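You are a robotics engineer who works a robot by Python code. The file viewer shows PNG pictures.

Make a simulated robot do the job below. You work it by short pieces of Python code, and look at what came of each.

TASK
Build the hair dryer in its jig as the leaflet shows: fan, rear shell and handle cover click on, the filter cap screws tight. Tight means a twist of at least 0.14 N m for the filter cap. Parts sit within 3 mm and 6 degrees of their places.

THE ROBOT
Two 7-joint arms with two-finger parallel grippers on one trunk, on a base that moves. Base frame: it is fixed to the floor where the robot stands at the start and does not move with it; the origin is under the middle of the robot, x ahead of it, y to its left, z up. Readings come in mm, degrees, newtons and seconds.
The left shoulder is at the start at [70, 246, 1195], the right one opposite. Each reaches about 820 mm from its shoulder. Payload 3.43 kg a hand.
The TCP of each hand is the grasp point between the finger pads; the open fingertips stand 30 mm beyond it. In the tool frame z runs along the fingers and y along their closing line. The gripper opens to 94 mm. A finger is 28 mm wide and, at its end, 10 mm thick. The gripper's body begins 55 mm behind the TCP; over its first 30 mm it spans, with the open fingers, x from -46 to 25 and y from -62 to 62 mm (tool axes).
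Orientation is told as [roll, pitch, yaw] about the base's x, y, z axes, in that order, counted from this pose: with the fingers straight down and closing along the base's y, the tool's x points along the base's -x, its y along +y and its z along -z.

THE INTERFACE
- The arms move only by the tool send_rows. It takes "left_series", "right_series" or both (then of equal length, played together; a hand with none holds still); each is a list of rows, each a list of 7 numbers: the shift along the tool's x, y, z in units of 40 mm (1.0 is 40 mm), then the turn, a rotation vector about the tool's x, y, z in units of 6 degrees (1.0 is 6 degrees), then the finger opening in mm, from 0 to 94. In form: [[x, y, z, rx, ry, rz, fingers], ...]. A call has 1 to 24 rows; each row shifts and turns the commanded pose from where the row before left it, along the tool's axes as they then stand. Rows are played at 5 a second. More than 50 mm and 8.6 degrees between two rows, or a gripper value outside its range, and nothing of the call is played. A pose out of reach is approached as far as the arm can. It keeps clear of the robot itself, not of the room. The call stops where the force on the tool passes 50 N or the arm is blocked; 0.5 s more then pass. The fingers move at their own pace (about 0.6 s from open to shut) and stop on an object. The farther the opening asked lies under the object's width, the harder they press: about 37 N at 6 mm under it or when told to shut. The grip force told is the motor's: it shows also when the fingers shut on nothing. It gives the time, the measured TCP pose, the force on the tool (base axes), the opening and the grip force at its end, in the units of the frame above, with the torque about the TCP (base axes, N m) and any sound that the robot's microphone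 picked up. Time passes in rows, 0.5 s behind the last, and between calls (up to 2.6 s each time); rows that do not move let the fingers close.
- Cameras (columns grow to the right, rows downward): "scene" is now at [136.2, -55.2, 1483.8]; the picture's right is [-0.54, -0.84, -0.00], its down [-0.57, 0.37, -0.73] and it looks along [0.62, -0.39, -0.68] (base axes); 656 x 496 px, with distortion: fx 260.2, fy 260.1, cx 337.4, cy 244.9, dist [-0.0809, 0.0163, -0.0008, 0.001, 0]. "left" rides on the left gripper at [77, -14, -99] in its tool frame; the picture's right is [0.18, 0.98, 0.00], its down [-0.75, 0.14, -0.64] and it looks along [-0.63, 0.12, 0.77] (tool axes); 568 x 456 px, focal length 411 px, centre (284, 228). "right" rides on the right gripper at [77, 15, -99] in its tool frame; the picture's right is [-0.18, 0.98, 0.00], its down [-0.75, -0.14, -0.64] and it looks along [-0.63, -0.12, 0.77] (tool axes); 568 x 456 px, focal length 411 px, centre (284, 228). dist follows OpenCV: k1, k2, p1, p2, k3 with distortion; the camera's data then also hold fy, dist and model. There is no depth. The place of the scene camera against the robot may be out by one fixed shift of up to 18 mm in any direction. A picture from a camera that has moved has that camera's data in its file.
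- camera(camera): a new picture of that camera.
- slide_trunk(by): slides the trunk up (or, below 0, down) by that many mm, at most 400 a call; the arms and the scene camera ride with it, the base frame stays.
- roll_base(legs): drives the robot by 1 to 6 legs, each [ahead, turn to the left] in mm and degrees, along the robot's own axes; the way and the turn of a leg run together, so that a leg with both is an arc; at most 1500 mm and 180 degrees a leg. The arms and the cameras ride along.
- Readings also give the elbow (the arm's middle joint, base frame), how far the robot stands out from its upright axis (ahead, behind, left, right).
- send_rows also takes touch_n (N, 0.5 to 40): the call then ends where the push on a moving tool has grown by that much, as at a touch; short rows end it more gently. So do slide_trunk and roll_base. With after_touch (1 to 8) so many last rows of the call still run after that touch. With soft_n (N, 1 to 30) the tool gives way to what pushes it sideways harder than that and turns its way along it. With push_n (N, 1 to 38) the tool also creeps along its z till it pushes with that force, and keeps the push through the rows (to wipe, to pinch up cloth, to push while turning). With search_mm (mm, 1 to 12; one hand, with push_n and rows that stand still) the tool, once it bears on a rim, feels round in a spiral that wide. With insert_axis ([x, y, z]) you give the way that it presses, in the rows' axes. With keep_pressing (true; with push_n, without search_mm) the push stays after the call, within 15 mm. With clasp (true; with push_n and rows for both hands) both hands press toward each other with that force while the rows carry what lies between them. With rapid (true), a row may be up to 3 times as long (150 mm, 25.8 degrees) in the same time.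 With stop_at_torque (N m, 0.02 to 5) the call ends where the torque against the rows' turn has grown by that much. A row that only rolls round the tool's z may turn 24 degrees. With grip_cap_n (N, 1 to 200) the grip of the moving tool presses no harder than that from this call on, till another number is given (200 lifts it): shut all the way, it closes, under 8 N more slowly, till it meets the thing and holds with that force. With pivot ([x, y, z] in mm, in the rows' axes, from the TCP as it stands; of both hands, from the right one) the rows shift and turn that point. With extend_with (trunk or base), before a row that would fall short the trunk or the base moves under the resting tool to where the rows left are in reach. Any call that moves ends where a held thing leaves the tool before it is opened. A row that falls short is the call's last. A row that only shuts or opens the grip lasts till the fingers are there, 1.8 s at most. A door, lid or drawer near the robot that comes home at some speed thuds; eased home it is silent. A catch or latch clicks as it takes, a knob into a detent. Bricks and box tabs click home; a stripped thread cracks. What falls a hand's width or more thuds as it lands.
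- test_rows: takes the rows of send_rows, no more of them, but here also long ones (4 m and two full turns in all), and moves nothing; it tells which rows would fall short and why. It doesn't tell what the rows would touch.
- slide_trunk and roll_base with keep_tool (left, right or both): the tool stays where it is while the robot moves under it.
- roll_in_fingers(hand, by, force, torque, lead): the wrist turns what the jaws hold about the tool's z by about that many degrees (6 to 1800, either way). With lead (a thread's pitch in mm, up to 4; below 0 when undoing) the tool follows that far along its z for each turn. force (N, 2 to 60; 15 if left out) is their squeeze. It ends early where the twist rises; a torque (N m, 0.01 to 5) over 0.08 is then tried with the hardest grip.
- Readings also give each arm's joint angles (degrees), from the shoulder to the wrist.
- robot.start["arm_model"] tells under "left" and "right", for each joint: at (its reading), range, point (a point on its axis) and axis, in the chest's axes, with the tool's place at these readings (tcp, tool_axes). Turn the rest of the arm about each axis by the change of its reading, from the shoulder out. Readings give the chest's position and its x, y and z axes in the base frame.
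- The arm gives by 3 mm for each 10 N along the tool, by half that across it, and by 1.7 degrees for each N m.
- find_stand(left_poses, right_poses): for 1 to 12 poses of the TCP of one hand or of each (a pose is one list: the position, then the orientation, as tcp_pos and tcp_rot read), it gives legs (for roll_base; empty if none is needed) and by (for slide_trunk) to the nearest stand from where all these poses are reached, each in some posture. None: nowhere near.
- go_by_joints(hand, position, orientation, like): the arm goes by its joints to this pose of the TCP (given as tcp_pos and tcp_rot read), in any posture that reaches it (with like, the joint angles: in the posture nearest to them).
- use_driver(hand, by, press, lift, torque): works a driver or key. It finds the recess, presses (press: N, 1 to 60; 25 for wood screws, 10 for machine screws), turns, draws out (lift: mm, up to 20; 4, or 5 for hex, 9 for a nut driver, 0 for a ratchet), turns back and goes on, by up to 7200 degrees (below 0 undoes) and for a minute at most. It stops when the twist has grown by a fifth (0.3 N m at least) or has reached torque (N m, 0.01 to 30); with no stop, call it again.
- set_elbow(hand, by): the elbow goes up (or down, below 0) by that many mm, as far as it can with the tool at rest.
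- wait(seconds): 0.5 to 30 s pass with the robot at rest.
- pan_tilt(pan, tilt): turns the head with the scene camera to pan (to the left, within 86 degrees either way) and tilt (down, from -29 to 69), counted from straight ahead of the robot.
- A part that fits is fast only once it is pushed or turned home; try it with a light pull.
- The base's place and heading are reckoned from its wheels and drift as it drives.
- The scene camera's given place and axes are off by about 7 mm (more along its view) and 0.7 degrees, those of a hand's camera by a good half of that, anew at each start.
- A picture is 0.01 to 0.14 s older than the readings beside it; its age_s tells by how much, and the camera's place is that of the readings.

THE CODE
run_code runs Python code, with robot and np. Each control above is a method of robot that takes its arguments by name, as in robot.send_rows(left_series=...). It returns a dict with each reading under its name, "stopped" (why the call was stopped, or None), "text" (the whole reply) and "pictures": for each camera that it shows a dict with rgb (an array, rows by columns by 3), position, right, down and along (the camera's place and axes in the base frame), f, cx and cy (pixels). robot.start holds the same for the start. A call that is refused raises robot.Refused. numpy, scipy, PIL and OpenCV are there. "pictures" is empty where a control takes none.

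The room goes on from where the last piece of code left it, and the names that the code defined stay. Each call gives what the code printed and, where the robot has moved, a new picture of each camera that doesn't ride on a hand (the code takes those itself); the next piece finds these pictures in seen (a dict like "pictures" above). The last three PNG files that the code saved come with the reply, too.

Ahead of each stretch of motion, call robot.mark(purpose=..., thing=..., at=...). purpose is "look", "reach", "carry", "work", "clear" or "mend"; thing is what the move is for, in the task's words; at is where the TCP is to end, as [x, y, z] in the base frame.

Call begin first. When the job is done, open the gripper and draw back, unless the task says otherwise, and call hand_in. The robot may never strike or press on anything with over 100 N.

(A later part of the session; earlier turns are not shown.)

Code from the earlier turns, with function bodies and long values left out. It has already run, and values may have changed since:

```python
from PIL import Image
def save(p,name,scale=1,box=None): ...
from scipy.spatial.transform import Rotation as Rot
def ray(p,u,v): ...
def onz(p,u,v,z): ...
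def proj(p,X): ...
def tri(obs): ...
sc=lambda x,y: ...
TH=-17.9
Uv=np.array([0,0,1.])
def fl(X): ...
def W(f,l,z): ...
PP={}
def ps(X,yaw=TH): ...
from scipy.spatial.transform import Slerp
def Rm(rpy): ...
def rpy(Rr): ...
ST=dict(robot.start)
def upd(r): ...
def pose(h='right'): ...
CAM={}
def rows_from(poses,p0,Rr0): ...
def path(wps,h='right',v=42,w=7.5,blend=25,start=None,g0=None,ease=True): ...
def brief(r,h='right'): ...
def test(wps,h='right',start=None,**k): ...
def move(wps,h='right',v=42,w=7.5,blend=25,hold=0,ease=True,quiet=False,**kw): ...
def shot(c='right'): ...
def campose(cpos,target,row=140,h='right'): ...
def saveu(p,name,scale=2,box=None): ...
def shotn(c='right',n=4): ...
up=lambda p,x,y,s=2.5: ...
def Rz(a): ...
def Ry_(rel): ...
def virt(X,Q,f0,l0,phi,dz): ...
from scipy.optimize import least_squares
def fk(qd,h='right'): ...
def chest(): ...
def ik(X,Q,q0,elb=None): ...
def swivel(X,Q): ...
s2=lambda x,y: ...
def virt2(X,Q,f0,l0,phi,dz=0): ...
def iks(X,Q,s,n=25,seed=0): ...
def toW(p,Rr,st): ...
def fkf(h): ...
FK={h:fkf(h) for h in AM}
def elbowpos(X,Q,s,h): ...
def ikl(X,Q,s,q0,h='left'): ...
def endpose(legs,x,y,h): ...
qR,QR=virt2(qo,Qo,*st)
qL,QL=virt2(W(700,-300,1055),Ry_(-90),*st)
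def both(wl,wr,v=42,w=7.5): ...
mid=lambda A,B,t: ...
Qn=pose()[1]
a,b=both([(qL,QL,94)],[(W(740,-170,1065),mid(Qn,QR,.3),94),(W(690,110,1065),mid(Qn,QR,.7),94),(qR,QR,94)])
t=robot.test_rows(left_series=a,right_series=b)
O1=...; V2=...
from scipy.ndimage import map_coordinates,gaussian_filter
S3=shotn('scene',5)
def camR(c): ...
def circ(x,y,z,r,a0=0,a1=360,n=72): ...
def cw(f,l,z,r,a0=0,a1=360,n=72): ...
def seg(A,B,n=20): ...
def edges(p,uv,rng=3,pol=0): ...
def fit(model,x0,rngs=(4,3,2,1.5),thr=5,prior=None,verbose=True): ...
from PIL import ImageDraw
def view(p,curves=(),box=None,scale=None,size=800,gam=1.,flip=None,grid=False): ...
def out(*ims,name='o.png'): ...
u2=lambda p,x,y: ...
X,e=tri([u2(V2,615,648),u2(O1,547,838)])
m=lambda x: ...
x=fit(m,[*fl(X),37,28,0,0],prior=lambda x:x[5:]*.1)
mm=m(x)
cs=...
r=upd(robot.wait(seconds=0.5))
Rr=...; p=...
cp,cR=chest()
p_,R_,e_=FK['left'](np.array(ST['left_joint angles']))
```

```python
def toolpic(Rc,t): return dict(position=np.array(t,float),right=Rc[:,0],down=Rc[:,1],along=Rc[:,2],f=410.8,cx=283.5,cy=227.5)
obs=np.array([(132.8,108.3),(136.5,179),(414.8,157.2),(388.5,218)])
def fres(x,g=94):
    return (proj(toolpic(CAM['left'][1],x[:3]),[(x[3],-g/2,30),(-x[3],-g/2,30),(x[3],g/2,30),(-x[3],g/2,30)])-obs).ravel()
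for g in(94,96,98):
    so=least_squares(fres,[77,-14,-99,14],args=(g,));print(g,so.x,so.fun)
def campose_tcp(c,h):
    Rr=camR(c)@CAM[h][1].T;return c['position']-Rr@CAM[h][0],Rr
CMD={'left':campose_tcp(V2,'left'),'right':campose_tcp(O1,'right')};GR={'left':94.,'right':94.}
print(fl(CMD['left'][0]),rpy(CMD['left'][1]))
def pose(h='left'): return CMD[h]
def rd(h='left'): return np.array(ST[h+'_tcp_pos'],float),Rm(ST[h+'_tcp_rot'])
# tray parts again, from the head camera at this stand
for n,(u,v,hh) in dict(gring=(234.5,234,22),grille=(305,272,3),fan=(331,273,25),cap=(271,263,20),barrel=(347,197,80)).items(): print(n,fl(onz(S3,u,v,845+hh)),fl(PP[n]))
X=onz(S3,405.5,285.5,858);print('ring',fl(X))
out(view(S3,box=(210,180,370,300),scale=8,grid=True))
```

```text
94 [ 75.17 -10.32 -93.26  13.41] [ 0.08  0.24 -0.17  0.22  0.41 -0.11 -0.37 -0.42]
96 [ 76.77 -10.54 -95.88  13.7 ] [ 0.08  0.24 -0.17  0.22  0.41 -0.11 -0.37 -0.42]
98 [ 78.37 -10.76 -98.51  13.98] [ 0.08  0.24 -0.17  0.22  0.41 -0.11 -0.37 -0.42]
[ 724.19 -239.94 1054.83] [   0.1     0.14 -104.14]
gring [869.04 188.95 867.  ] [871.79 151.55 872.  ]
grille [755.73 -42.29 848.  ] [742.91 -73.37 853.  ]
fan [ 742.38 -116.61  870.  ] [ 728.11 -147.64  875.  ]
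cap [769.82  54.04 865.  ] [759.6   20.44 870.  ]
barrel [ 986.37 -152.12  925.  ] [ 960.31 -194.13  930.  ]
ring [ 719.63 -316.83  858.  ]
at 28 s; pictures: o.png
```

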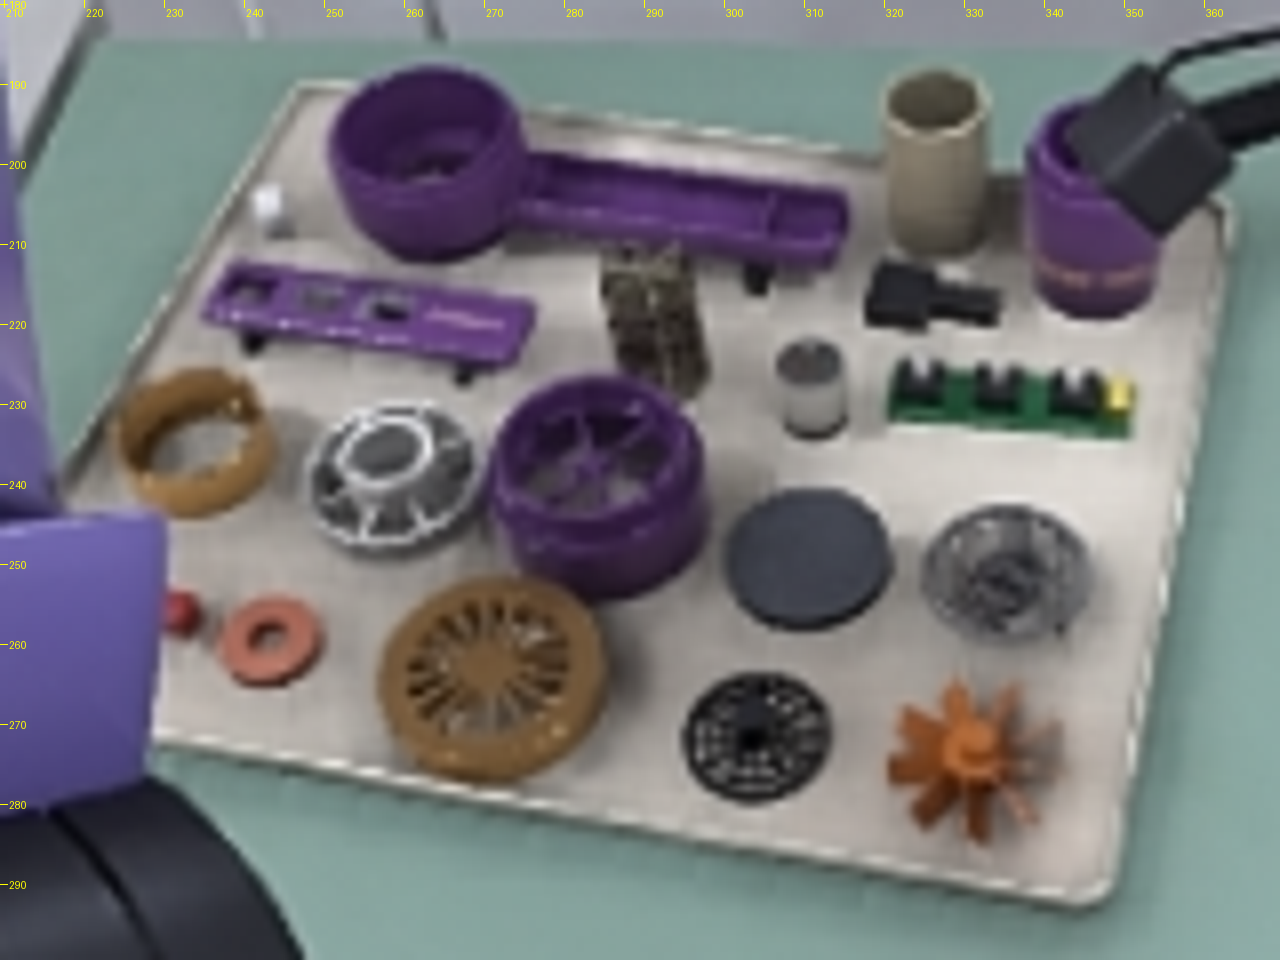

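```python
MNT={'left':[np.array([75.2,-10.3,-93.3]),CAM['left'][1].copy()],'right':[CAM['right'][0].copy(),CAM['right'][1].copy()]}
def setcam(p,tp=None):
    h=p['hand'];q,Q=tp if tp is not None else p['tool'];Rc=Q@MNT[h][1]
    p.update(position=q+Q@MNT[h][0],right=Rc[:,0],down=Rc[:,1],along=Rc[:,2],cx=283.5,cy=227.5);return p
def adopt(p,h):
    p['hand']=h;p['given']=campose_tcp(p,h);p['tool']=p['given'];p['cmd']=CMD[h];p['w']=ST[h+'_gripper_width'];return setcam(p)
def pic(h='left',n=3): return adopt(shotn(h,n),h)
adopt(V2,'left');adopt(O1,'right')
a=onz(*u2(V2,742,822),843);b=onz(*u2(V2,786,352),843);c=onz(*u2(V2,441,750),843);d=onz(*u2(V2,581,322),843)
for A,B in((a,b),(c,d)): v=B-A;print(np.degrees(np.arctan2(v[1],v[0]))+90,np.linalg.norm(v))
TH=-15.0
Fv=np.array([np.cos(np.radians(TH)),np.sin(np.radians(TH)),0]);Lv=np.array([-Fv[1],Fv[0],0])
def brief(r,h='left'):
    p=np.array(r[h+'_tcp_pos'])
    print('t',r['time'],'stop:',r['stopped'],'| read',fl(p),'cmd',fl(CMD[h][0]),'rot',np.array(r[h+'_tcp_rot'])-[0,0,TH],'F',fl(np.array(r[h+'_contact_force'])),'T',r[h+'_torque'],'w',r[h+'_gripper_width'],'gf',r[h+'_finger_force'])
    known=('time','left_','right_','trunk travel','robot x','stands out','chest','head pan','left joints allow','right joints allow')
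    for ln in r['text'].split('\n'):
        if ln and not ln.startswith(known): print('   >',ln)
def move(wps,h='left',v=42,w=7.5,blend=25,hold=0,ease=True,check=True,**kw):
    ps_=path(wps,h,v,w,blend,ease=ease);ps_+=[ps_[-1]]*hold
    rows=rows_from(ps_,*pose(h))
    if check and len(rows)<=24:
        t=robot.test_rows(**{h+'_series':rows})
        if 'every row' not in t['text']: raise RuntimeError(t['text'])
    for i in range(0,len(rows),24):
        r=upd(robot.send_rows(**{h+'_series':rows[i:i+24]},**kw))
        if r['stopped']: break
    GR[h]=ps_[-1][2];CMD[h]=(ps_[-1][0],ps_[-1][1])
    if r['stopped'] or 'push_n' in kw or 'soft_n' in kw: CMD[h]=rd(h)
    brief(r,h);return r
def dpose(p): 
    print(' given',fl(p['given'][0]),rpy(p['given'][1])-[0,0,TH],' given-cmd',fl(p['given'][0]-p['cmd'][0]))
G=onz(S3,234.5,234,867);print(fl(G),fl(CMD['left'][0]))
robot.mark(purpose='reach',thing='gold nozzle ring',at=[G[0],G[1],885])
move([(W(800,-90,1075),Ry_(-90),94)]);T1=pic();dpose(T1)
move([(W(fl(G)[0],fl(G)[1],1030),Ry_(-90),76)]);T2=pic();dpose(T2)
out(view(T1,scale=2.4,grid=True),name='a.png');out(view(T2,scale=2.4,grid=True),name='b.png')
```

```text
-16.651135230764908 246.683654933246
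-16.33665324861289 245.35541483223813
[877.49 144.74 867.  ] [ 711.12 -276.27 1054.83]
t 29.5 stop: None | read [ 798.78  -87.54 1075.6 ] cmd [ 800.  -90. 1075.] rot [ -0.2   0.  -90. ] F [-0.14 -0.24  0.4 ] T [0.01, 0.03, -0.01] w 94.0 gf 0.1
 given [ 799.99  -88.76 1075.94] [ -0.16  -0.13 -89.92]  given-cmd [-0.01  1.24  0.94]
t 31.7 stop: None | read [ 874.44  145.48 1032.6 ] cmd [ 877.49  144.74 1030.  ] rot [ -0.1   0.  -90.1] F [ 0.52  0.76 -0.8 ] T [0.03, -0.02, -0.02] w 75.9 gf 0.0
 given [ 876.63  146.96 1033.29] [  0.    -0.06 -90.05]  given-cmd [-0.87  2.22  3.29]
at 32 s; pictures: scene, a.png, b.png
```

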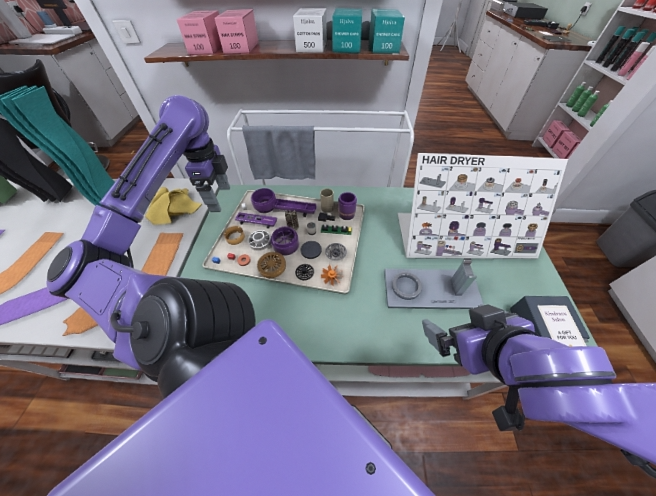

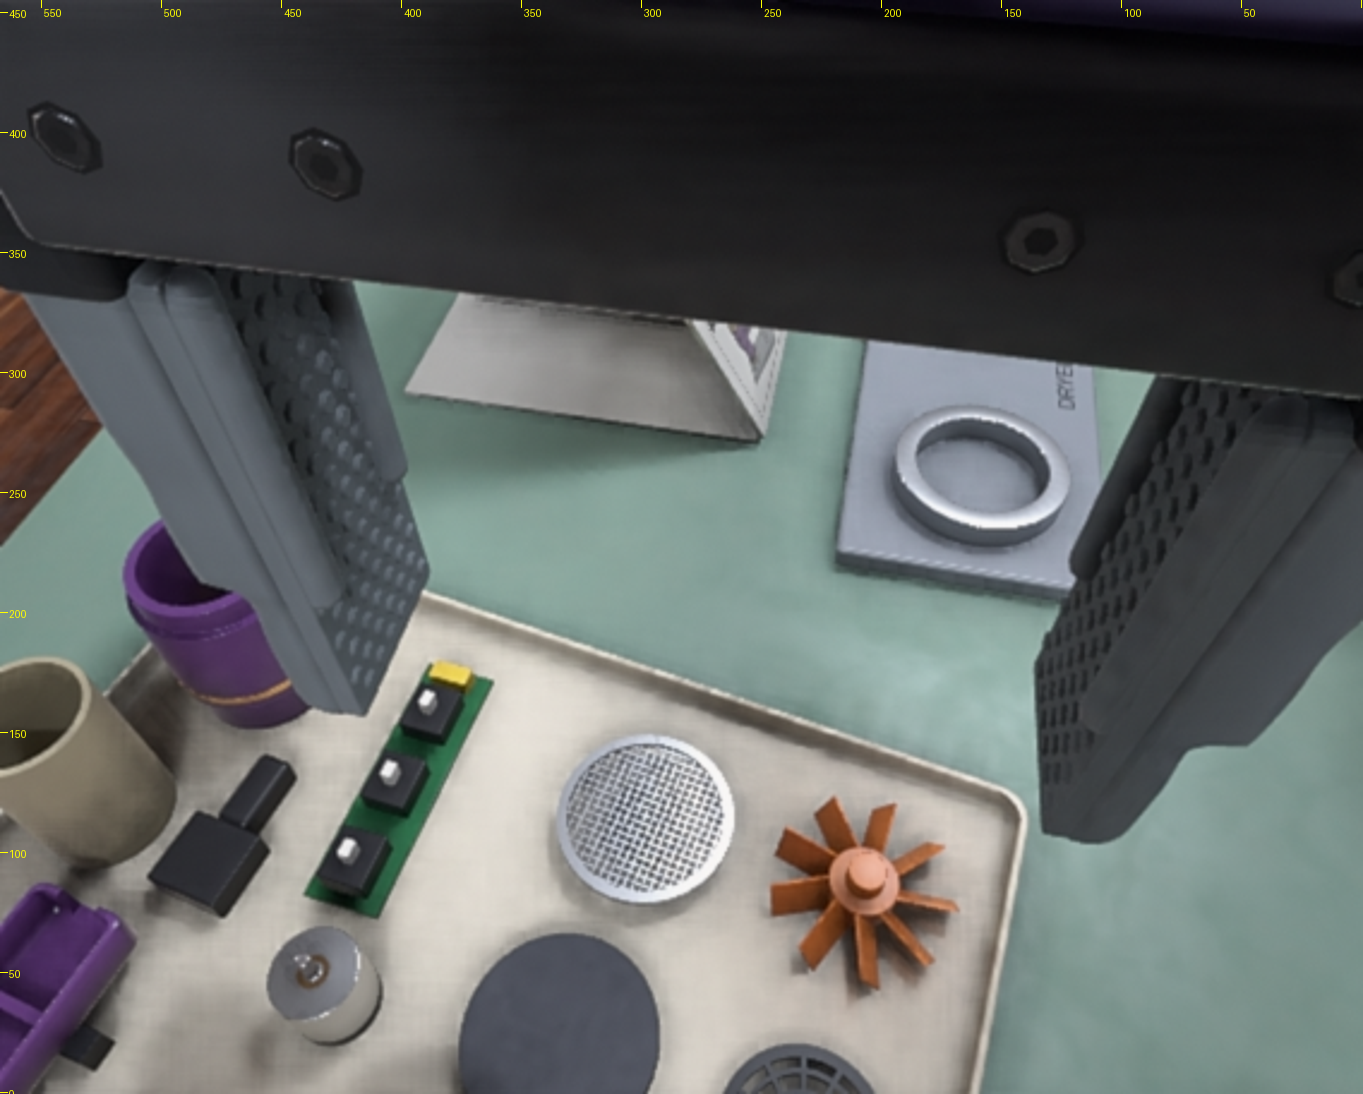

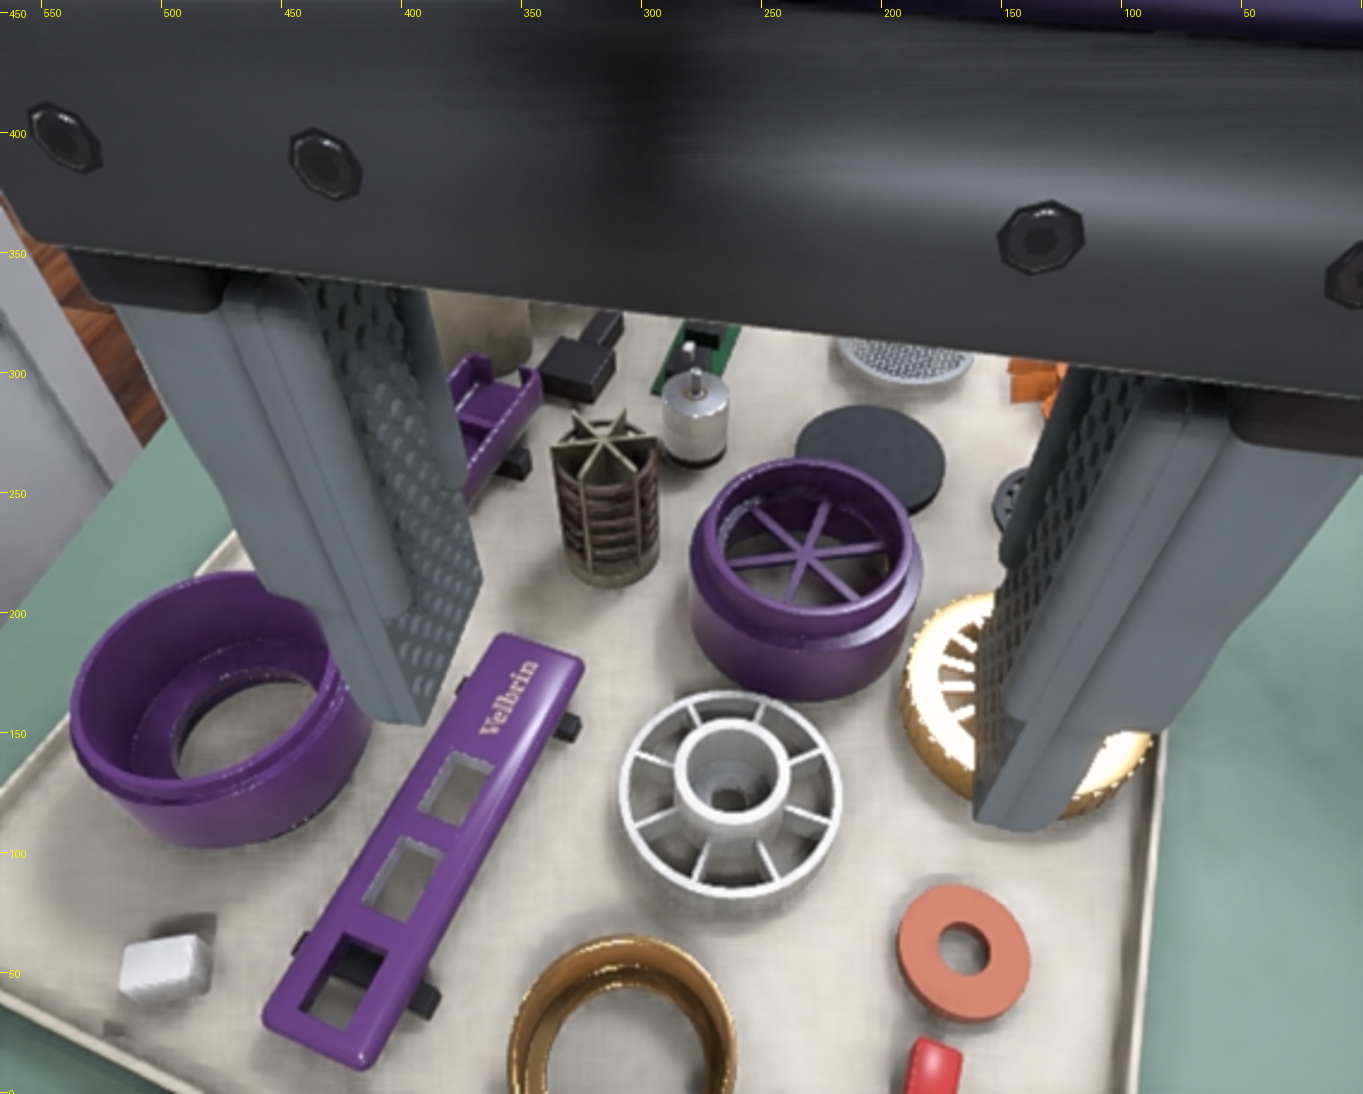

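```python
TH=-16.5
Fv=np.array([np.cos(np.radians(TH)),np.sin(np.radians(TH)),0]);Lv=np.array([-Fv[1],Fv[0],0])
print(ST['left_joint angles'],fl(np.array(ST['left_elbow'])),ST['chest position'])
def ux(p,x,y,s=2.4): return (p,567.5-x/s,455.5-y/s)
for n,a,b in [('shaft tip',(300,963),(696,370)),('stem1',(347,847),(689,345)),('pcb corner',(305,893),(652,392)),('grom c1',(148,876),(538,372)),('grom c2',(218,905),(588,385)),('stand',(97,1060),(520,468))]:
    X,e=tri([ux(T1,*a),ux(T2,*b)]);print(n,fl(X),e)
X,e=tri([ux(T1,982,467),u2(V2,615,648)]);print('ring',fl(X),e)
m=lambda x:[(V2,cw(x[0],x[1],x[2],x[3])),(V2,cw(x[0],x[1],x[2],x[4])),(T1,cw(x[0]+x[5],x[1],x[2],x[3])),(T1,cw(x[0]+x[5],x[1],x[2],x[4]))]
xj=fit(m,[*fl(X),38.5,29.5,0]);mm=m(xj)
i1=view(T1,[mm[2][1],mm[3][1]],size=420)
X,e=tri([ux(T1,560,1040),ux(T2,871,456)]);print('foam',fl(X),e)
m=lambda x:[(T1,cw(x[0],x[1],x[2],x[3],160,380)),(T2,cw(x[0]+x[4],x[1],x[2],x[3],190,360))]
xf=fit(m,[*fl(X),30,0]);mm=m(xf)
out(i1,view(T1,[mm[0][1]],size=420),view(T2,[mm[1][1]],size=420),name='a.png')
out(view(T2,box=(120,90,190,210),scale=7,gam=.55,grid=True),view(T2,box=(355,140,425,260),scale=7,gam=.55,grid=True),name='b.png')
```

```text
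[124.5, 122.2, 77.5, 101.0, -49.1, -142.4, -10.8] [ 566.48  258.95 1115.2 ] [194.1, -192.1, 1192.8]
shaft tip [919.03 -59.53 866.36] [0.4, 0.4]
stem1 [ 930.97 -103.82  842.41] [0.5, 0.5]
pcb corner [946.17 -91.44 822.71] [0.1, 0.1]
grom c1 [997.14 -82.37 833.11] [0.1, 0.1]
grom c2 [971.35 -79.31 831.29] [1.6, 1.6]
stand [987.11 -27.83 825.77] [1.9, 1.9]
ring [ 720.88 -335.06  844.11] [0.2, 0.2]
fit [ 721.42 -339.24  842.13   39.74   30.61   -0.87] n 244 med|e| 0.16
foam [843.57 -63.36 829.74] [0.3, 0.3]
fit [843.82 -64.77 828.42  31.93   0.3 ] n 142 med|e| 0.10
at 32 s; pictures: a.png, b.png
```

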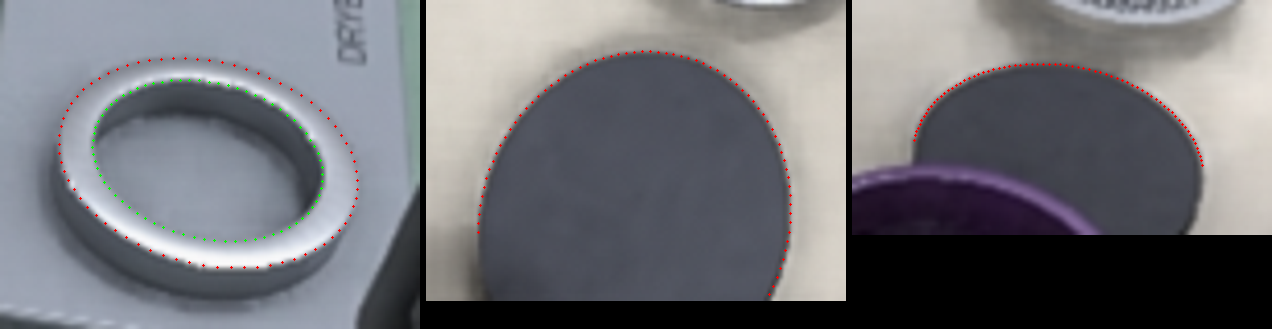

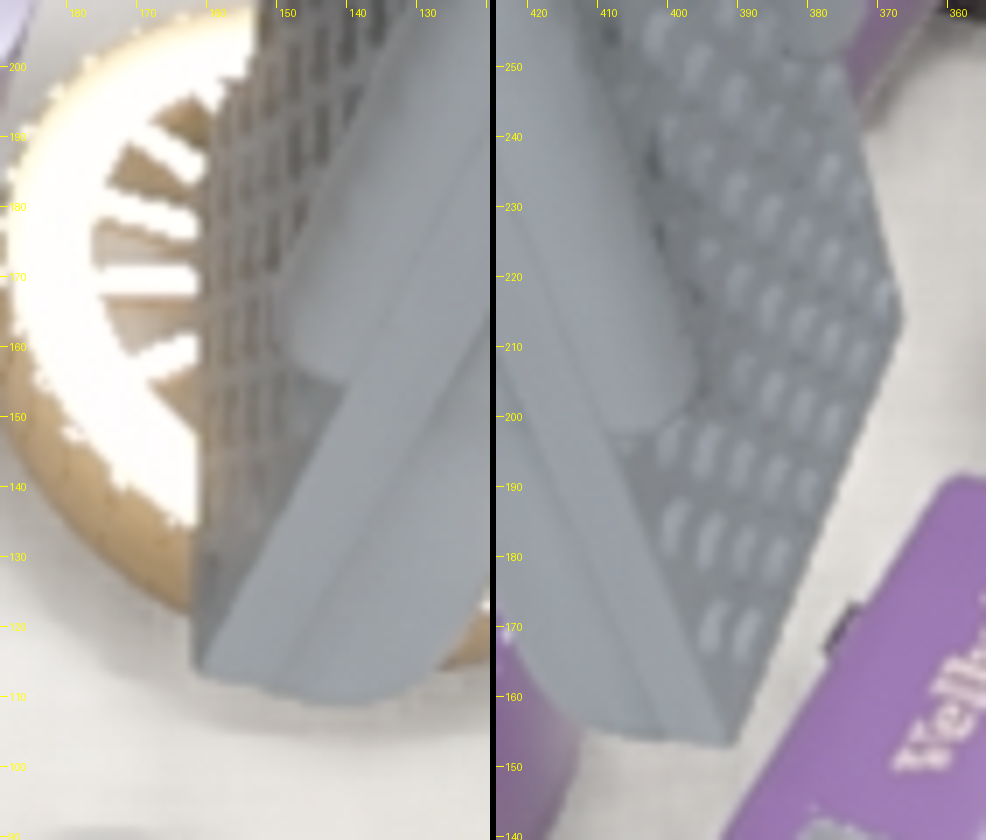

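```python
obs2=np.array([(161.8,113.3),(390.5,152.8),(366.3,213.5)])
def fres2(x):
    tp=toolpic(CAM['left'][1],x[:3]);g=94+x[4];g2=75.95+x[4]
    return np.r_[fres(x[:4],g),(proj(tp,[(x[3],-g2/2,30),(x[3],g2/2,30),(-x[3],g2/2,30)])-obs2).ravel()]
so=least_squares(fres2,[77,-14,-99,14,0]);print(so.x,so.fun)
X=onz(*ux(T2,622,1052),821+22);print(fl(X))
m=lambda x:[(T2,cw(x[0],x[1],843,x[2],175,365))]
xg=fit(m,[*fl(X)[:2],30]);
out(view(T2,[m(xg)[0][1],cw(xg[0],xg[1],826,xg[2]-7,175,365)],box=(240,0,380,80),scale=8))
```

```text
[ 76.44 -10.52 -95.44  13.6    1.65] [ 0.17  0.2  -0.09 -0.03  0.47 -0.16 -0.24 -0.64 -0.14  0.13  0.05 -0.01 -0.27  0.47]
[888.78 185.52 843.  ]
fit [889.17 186.08  29.58] n 65 med|e| 0.20
at 32 s; pictures: o.png
```

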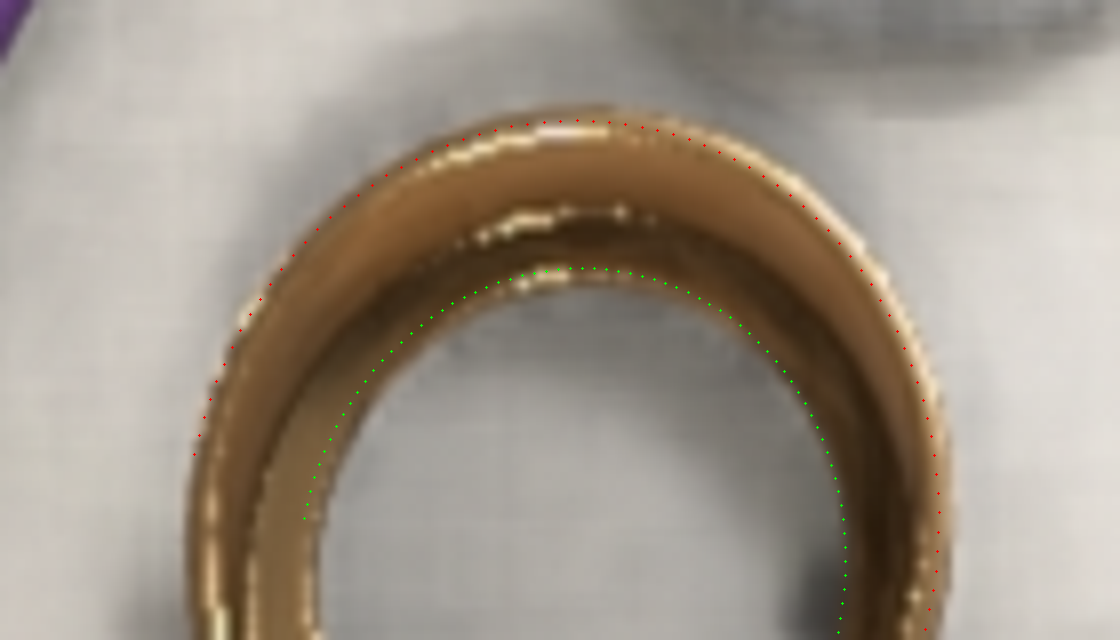

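```python
MNT['left'][0]=np.array([76.3,-10.5,-95.2])
for p in(V2,T1,T2): setcam(p)
robot.mark(purpose='reach',thing='gold nozzle ring',at=W(889,186,868).tolist())
move([(W(889,186,905),Ry_(-90),76)]);T3=pic();dpose(T3)
out(view(T3,scale=2.4,grid=True),name='a.png')
m=lambda x:[(V2,cw(xj[0],xj[1],x[0],xj[4],200,340)),(T1,cw(xj[0]+xj[5],xj[1],x[0],xj[4],200,330))]
x=fit(m,[829])
```

```text
t 33.3 stop: None | read [885.62 188.91 905.3 ] cmd [889. 186. 905.] rot [ -0.2   0.  -89.9] F [ 0.26  0.18 -0.4 ] T [-0.01, -0.05, -0.01] w 75.9 gf 0.0
 given [884.81 187.34 905.33] [  0.04  -0.24 -89.93]  given-cmd [-4.19  1.34  0.33]
fit [828.7] n 75 med|e| 0.25
at 33 s; pictures: scene, a.png
```

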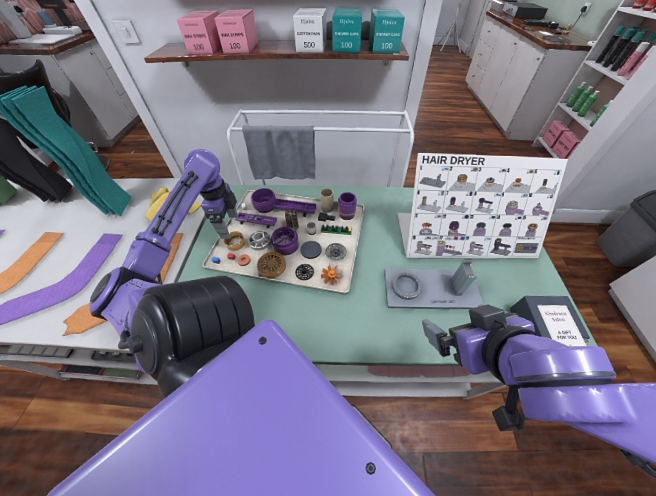

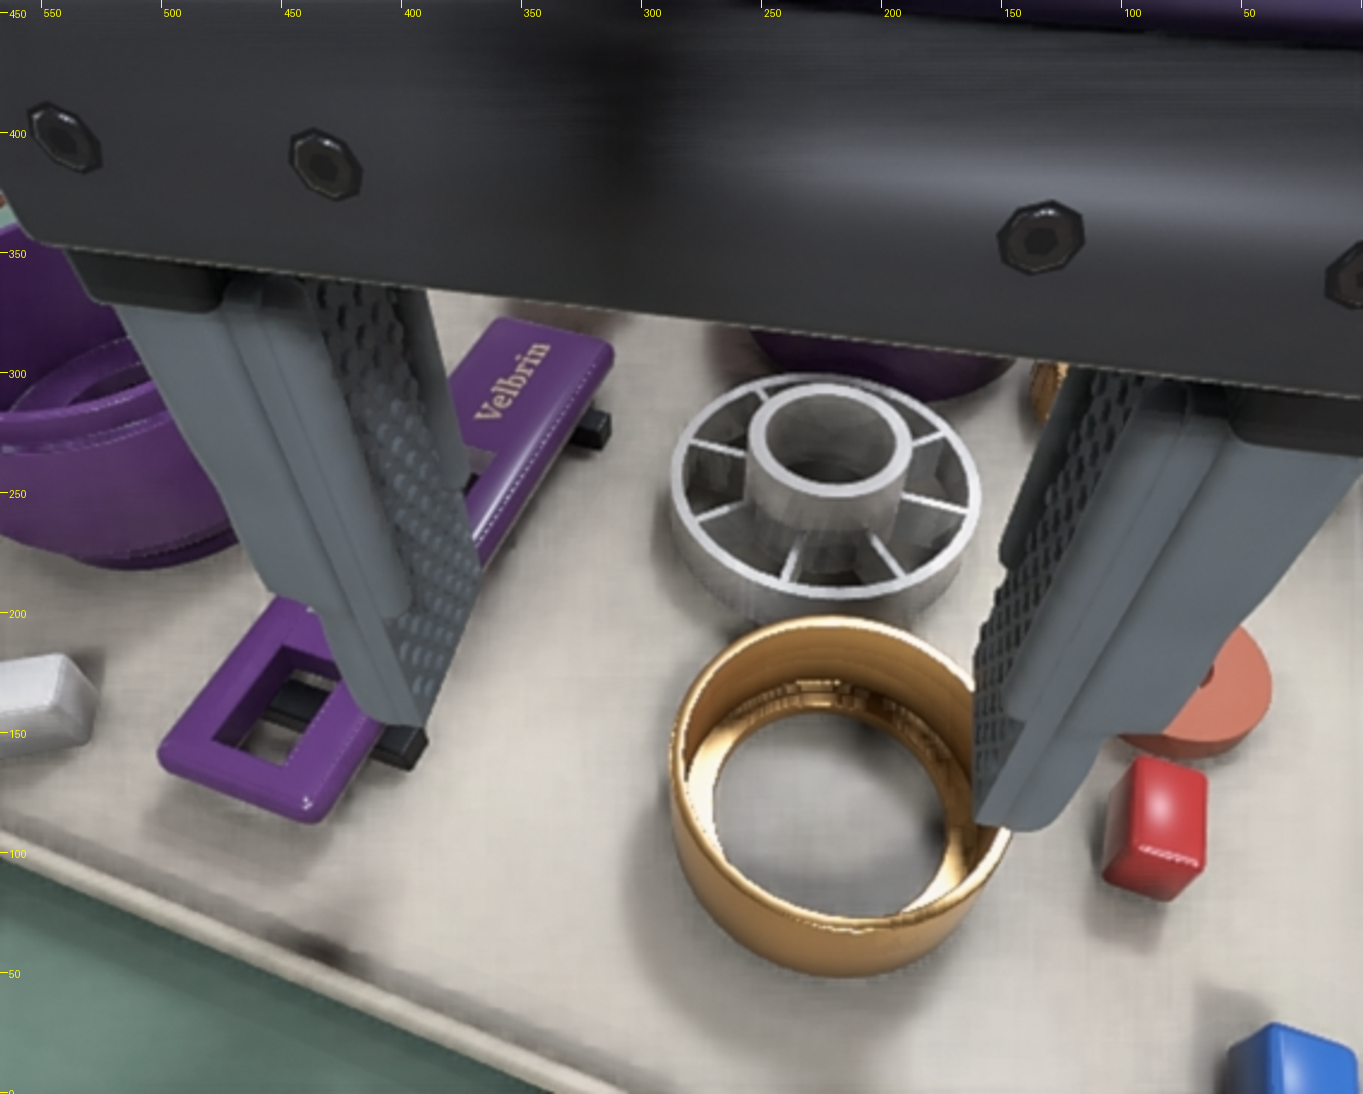

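```python
X,e=tri([ux(T2,731,792),ux(T3,825,483)]);print('stator',fl(X),e)
m=lambda x:[(T2,cw(x[0],x[1],x[2],x[3])),(T3,cw(x[0]+x[4],x[1],x[2],x[3],-30,210)),(T2,cw(x[0],x[1],x[5],x[6])),(T3,cw(x[0]+x[4],x[1],x[5],x[6]))]
xs=fit(m,[*fl(X),34,0,fl(X)[2]+13,16.5],rngs=(4,3,2,1.5));mm=m(xs)
for n,a,b in [('cover corner',(362,1068),(315,822)),('cover far',(583,662),(613,352)),('stand',(430,1018),(412,770)),('red',(916,1040),(1140,758))]:
    X,e=tri([ux(T2,*a),ux(T3,*b)]);print(n,fl(X),e)
X=onz(*ux(T3,843,770),843);print(fl(X))
mg=lambda x:[(T3,cw(x[0],x[1],x[2],30,215,400)),(T3,cw(x[0],x[1],x[3],30,30,150))]
xg=fit(mg,[*fl(X),821],prior=lambda x:[(x[2]-843)*.01]);m2=mg(xg)
S4=shotn('scene',4)
out(view(T3,[mm[1][1],mm[3][1]],size=500),view(T3,[m2[0][1],m2[1][1]],size=500),name='a.png')
out(view(S3,box=(205,205,285,275),scale=7),view(S4,box=(205,205,285,275),scale=7),name='b.png')
```

```text
stator [872.46 105.19 838.18] [1.6, 1.6]
fit [874.35 103.23 835.92  33.71  -3.08 850.01  17.89] n 228 med|e| 0.20
cover corner [956.98 200.97 828.62] [2.3, 2.3]
cover far [931.96  65.64 835.3 ] [2.1, 2.1]
stand [945.7  184.03 821.54] [1.9, 1.9]
red [812.7  168.84 847.17] [1.2, 1.2]
[861.37 179.09 843.  ]
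fit [861.55 177.82 842.44 821.41] n 130 med|e| 0.21
at 33 s; pictures: a.png, b.png
```

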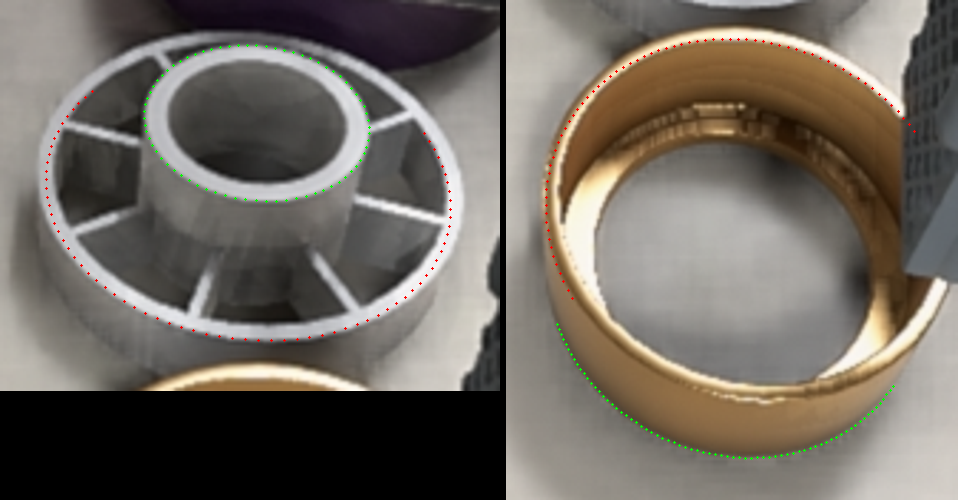

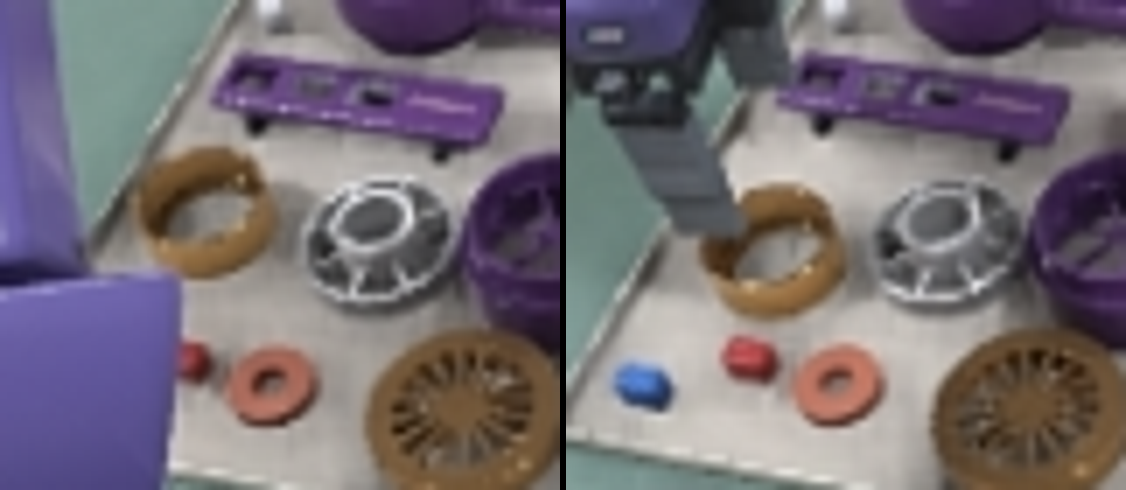

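```python
def adopt(p,h):
    p['hand']=h;p['given']=campose_tcp(p,h);p['cmd']=CMD[h];p['tool']=CMD[h];p['w']=ST[h+'_gripper_width'];return setcam(p)
for p in(V2,T1,T2,T3): p['tool']=p['cmd'];setcam(p)
m=lambda x:[(T2,cw(x[0],x[1],x[2],x[3]),1),(T3,cw(x[0]+x[4],x[1],x[2],x[3],-30,210),1),(T2,cw(x[0],x[1],x[5],x[6]),1),(T3,cw(x[0]+x[4],x[1],x[5],x[6]),1)]
m=lambda x:[(T2,cw(x[0],x[1],x[2],x[3])),(T3,cw(x[0]+x[4],x[1],x[2],x[3],-30,210)),(T2,cw(x[0],x[1],x[5],x[6])),(T3,cw(x[0]+x[4],x[1],x[5],x[6]))]
xs=fit(m,[875.5,102,836,35.5,0,851,17.5],rngs=(2.5,2,1.5));mm=m(xs)
m=lambda x:[(V2,cw(x[0],x[1],x[2],x[3])),(V2,cw(x[0],x[1],x[2],x[4])),(T1,cw(x[0]+x[5],x[1],x[2],x[3])),(T1,cw(x[0]+x[5],x[1],x[2],x[4]))]
xj=fit(m,xj+[1,0,-2,0,0,0])
mg=lambda x:[(T3,cw(x[0],x[1],x[2],30,225,360)),(T3,cw(x[0],x[1],x[3],30,30,150))]
xg=fit(mg,[865.5,176,844.5,821],rngs=(2,1.5,1));m2=mg(xg)
for a in[(1140,758),(1206,772),(1204,868),(1130,850)]: print(fl(onz(*ux(T3,*a),834)))
out(view(T3,[mm[1][1],mm[3][1]],size=500),view(T3,[m2[0][1],m2[1][1]],size=500),name='a.png')
```

```text
fit [875.13 103.11 838.49  35.03   0.19 850.27  17.71] n 288 med|e| 0.11
fit [ 721.28 -339.23  841.87   39.98   30.77   -0.71] n 244 med|e| 0.17
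fit [864.97 175.06 842.73 815.51] n 115 med|e| 0.19
[810.63 160.71 834.  ]
[798.97 161.42 834.  ]
[802.03 180.44 834.  ]
[814.26 179.46 834.  ]
at 33 s; pictures: a.png
```

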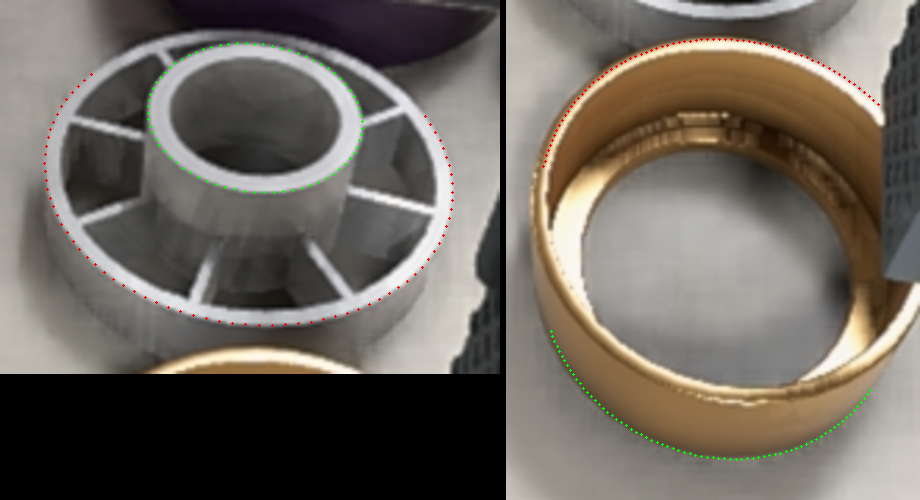

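```python
def sil(p,f,l,z0,z1,r,side,n=14):
    c=W(f,l,0);d=c-p['position'];d[2]=0;D=np.linalg.norm(d);d/=D;t=np.cross(Uv,d)*side;s=r/D
    q=c-d*r*s+t*r*np.sqrt(1-s*s);return seg(q+[0,0,z0],q+[0,0,z1],n)
def face(p,f,l):
    d=fl(p['position'])[:2]-[f,l];return np.degrees(np.arctan2(d[1],d[0]))
def near(p,f,l,z,r,half=60,n=50): a=face(p,f,l);return cw(f,l,z,r,a-half,a+half,n)
def far(p,f,l,z,r,half=70,n=50): a=face(p,f,l)+180;return cw(f,l,z,r,a-half,a+half,n)
m=lambda x:[(T1,cw(x[0],x[1],x[2],x[3],160,380)),(T2,cw(x[0]+x[4],x[1],x[2],x[3],190,360))]
xf=fit(m,xf)
m=lambda x:[(T2,near(T2,xs[0],xs[1],x[0],xs[3],50)),(T3,cw(xs[0],xs[1],x[0],xs[3],20,55))]
x=fit(m,[823],rngs=(3,2));mm=m(x)
for n,a,b in [('shaft tip',(300,963),(696,370)),('pcb corner',(305,893),(652,392)),('grom c1',(148,876),(538,372)),('grom bottom',(226,917),(591,404)),('stand',(97,1070),(520,480))]:
    X,e=tri([ux(T1,*a),ux(T2,*b)]);print(n,fl(X),e)
mg=lambda x:[(T3,cw(x[0],x[1],x[2],x[3],225,370)),(T3,near(T3,x[0],x[1],821,x[3],55)),(T3,sil(T3,x[0],x[1],824,842,x[3],1)),(T3,cw(x[0],x[1],821,x[4],215,370))]
xg=fit(mg,[865.5,177,846,29.5,23.5],rngs=(3,2,1.5,1));m2=mg(xg)
out(view(T2,[mm[0][1]],size=500),view(T3,[a[1] for a in m2],size=600),name='a.png')
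```

```text
fit [844.73 -64.93 827.16  32.1    0.25] n 142 med|e| 0.12
fit [824.38] n 74 med|e| 0.38
shaft tip [920.03 -59.73 865.47] [0.1, 0.1]
pcb corner [947.25 -91.71 821.76] [0.5, 0.5]
grom c1 [998.28 -82.62 832.33] [0.8, 0.8]
grom bottom [972.1  -78.6  820.52] [0.4, 0.4]
stand [988.34 -25.45 820.91] [0.7, 0.7]
fit [865.78 178.28 848.97  28.52  23.75] n 153 med|e| 0.20
at 33 s; pictures: a.png
```

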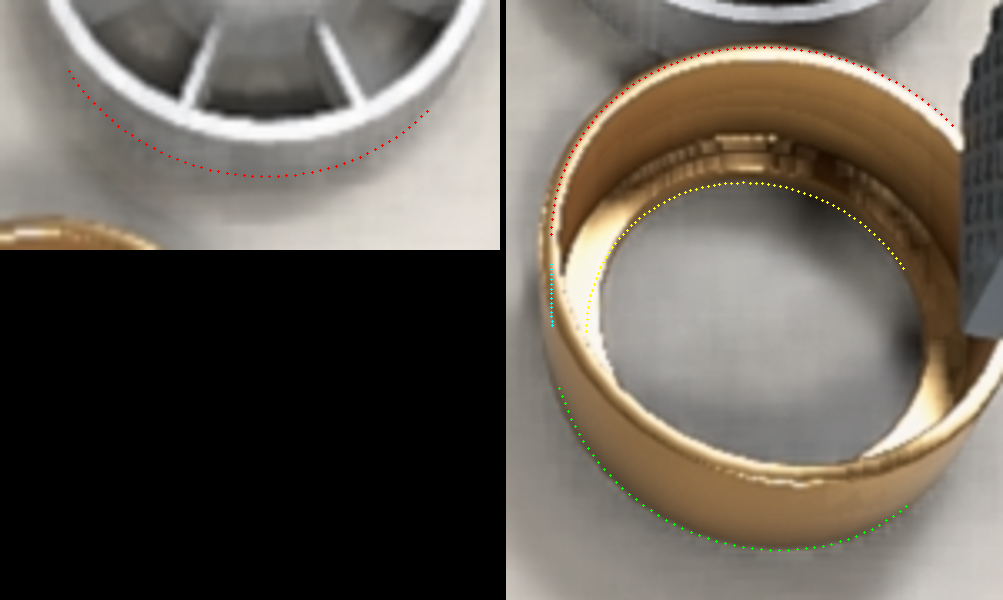

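```python
def grip(g=0,cap=None,h='left'):
    kw={} if cap is None else dict(grip_cap_n=cap)
    r=upd(robot.send_rows(**{h+'_series':[[0,0,0,0,0,0,g]]},**kw));GR[h]=g;brief(r,h);return r
Y=Ry_(-90)
robot.mark(purpose='reach',thing='gold nozzle ring',at=W(865.8,177,865).tolist())
move([(W(865.8,177,893),Y,69),(W(865.8,177,865),Y,69)],v=16,blend=10)
grip(0,15)
T4=pic();dpose(T4)
out(view(T4,box=(100,40,460,330),scale=3.5,grid=True),name='a.png')
```

```text
t 35.2 stop: None | read [863.34 178.55 866.9 ] cmd [865.8 177.  865. ] rot [ -0.1   0.1 -89.9] F [-0.28  0.23  0.3 ] T [0.02, -0.01, 0.02] w 69.1 gf 0.1
t 36.2 stop: None | read [863.79 178.79 867.  ] cmd [865.8 177.  865. ] rot [ -0.2   0.1 -89.9] F [ 0.14 -0.48  0.6 ] T [0.0, 0.01, 0.0] w 58.6 gf 14.1
 given [863.46 178.85 865.77] [  0.    -0.05 -89.94]  given-cmd [-2.34  1.85  0.77]
at 36 s; pictures: scene, a.png
```

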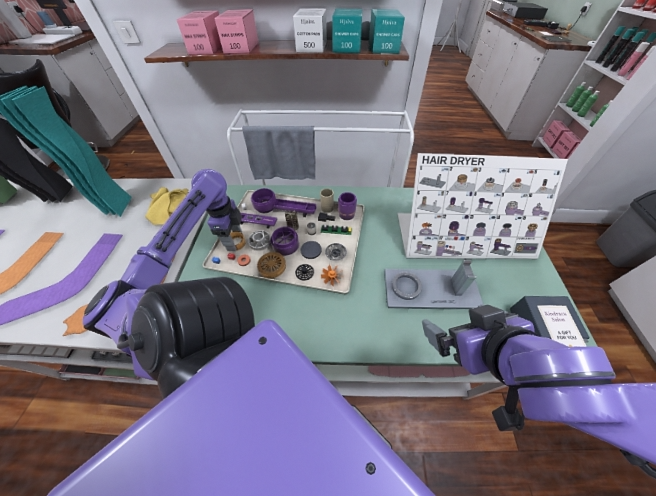

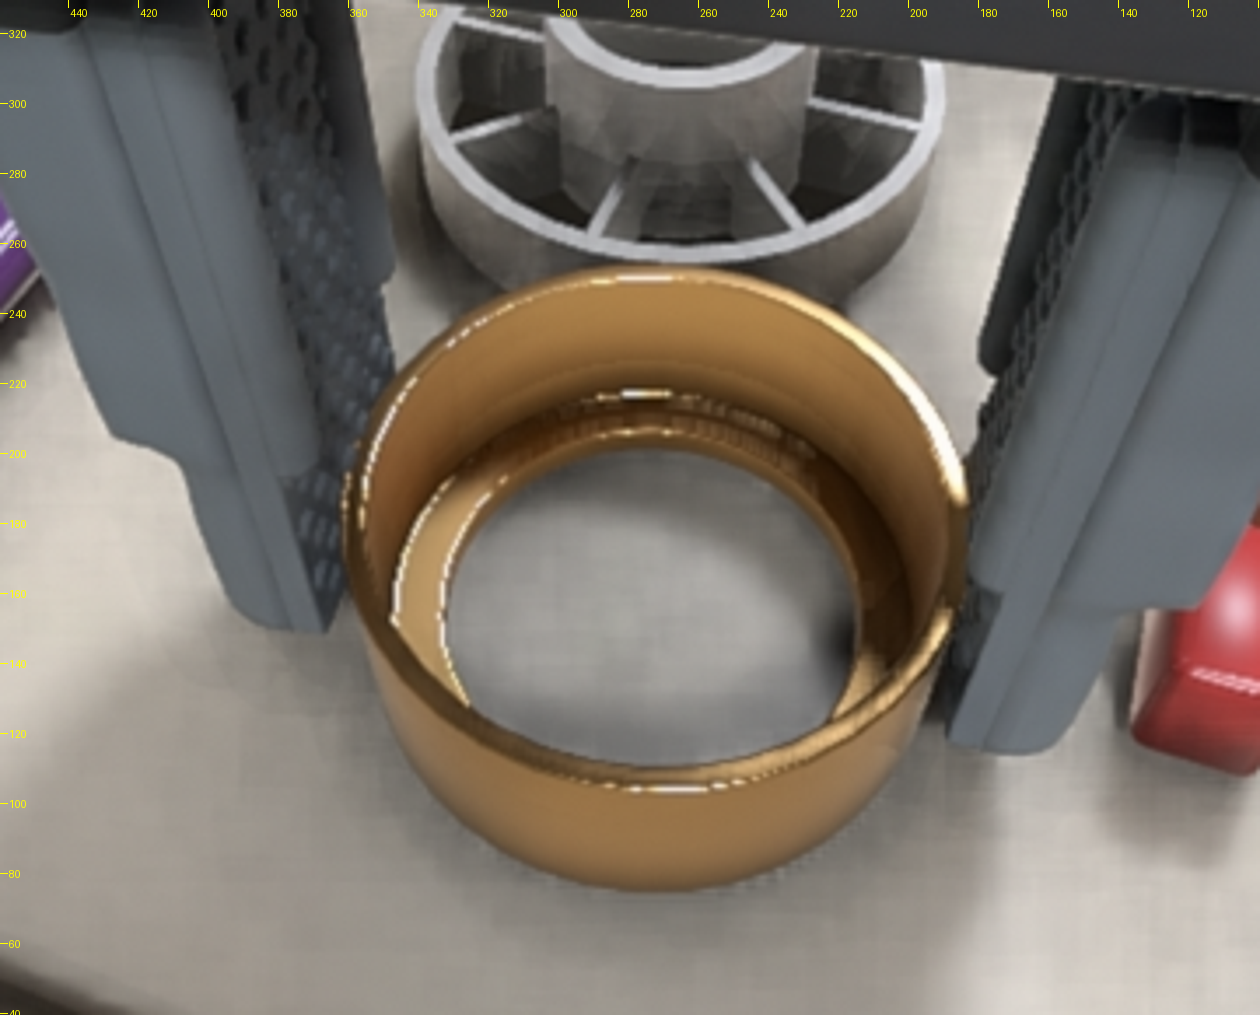

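```python
mg=lambda x:[(T4,far(T4,x[0],x[1],x[2],30,80)),(T4,near(T4,x[0],x[1],x[3],30,55))]
x=fit(mg,[865.8,177,844.5,821],rngs=(3,2,1.5,1));m2=mg(x)
i0=view(T4,[a[1] for a in m2]+[cw(x[0],x[1],x[2],30)],size=520)
off=x[:3]-fl(CMD['left'][0]);print('offset',off)
J=np.array([721.3,-339.2])
robot.mark(purpose='carry',thing='gold nozzle ring',at=W(J[0]-off[0],J[1]-off[1],873).tolist())
move([(W(865.8,177,945),Y,0),(W(J[0]-off[0],J[1]-off[1],945),Y,0),(W(J[0]-off[0],J[1]-off[1],897),Y,0)],blend=45)
T5=pic();dpose(T5);O2=pic('right')
print(ST['left_joint angles'])
out(i0,view(T5,box=(130,20,420,280),size=620,grid=True),name='a.png');out(view(O2,box=(200,0,380,130),size=900,grid=True),name='b.png')
```

```text
fit [867.06 169.74 838.08 801.39] n 64 med|e| 0.30
offset [  1.26  -7.26 -26.92]
t 40.1 stop: None | read [ 717.59 -329.36  896.6 ] cmd [ 720.04 -331.94  897.  ] rot [ -0.2   0.1 -89.9] F [ 0.06 -0.19 -0.7 ] T [0.0, -0.02, -0.03] w 58.6 gf 14.1
 given [ 717.84 -329.7   897.08] [ -0.1   -0.01 -90.02]  given-cmd [-2.2   2.23  0.08]
[109.2, 38.7, 48.5, 103.7, -61.6, -69.1, 29.7]
at 40 s; pictures: scene, a.png, b.png
```

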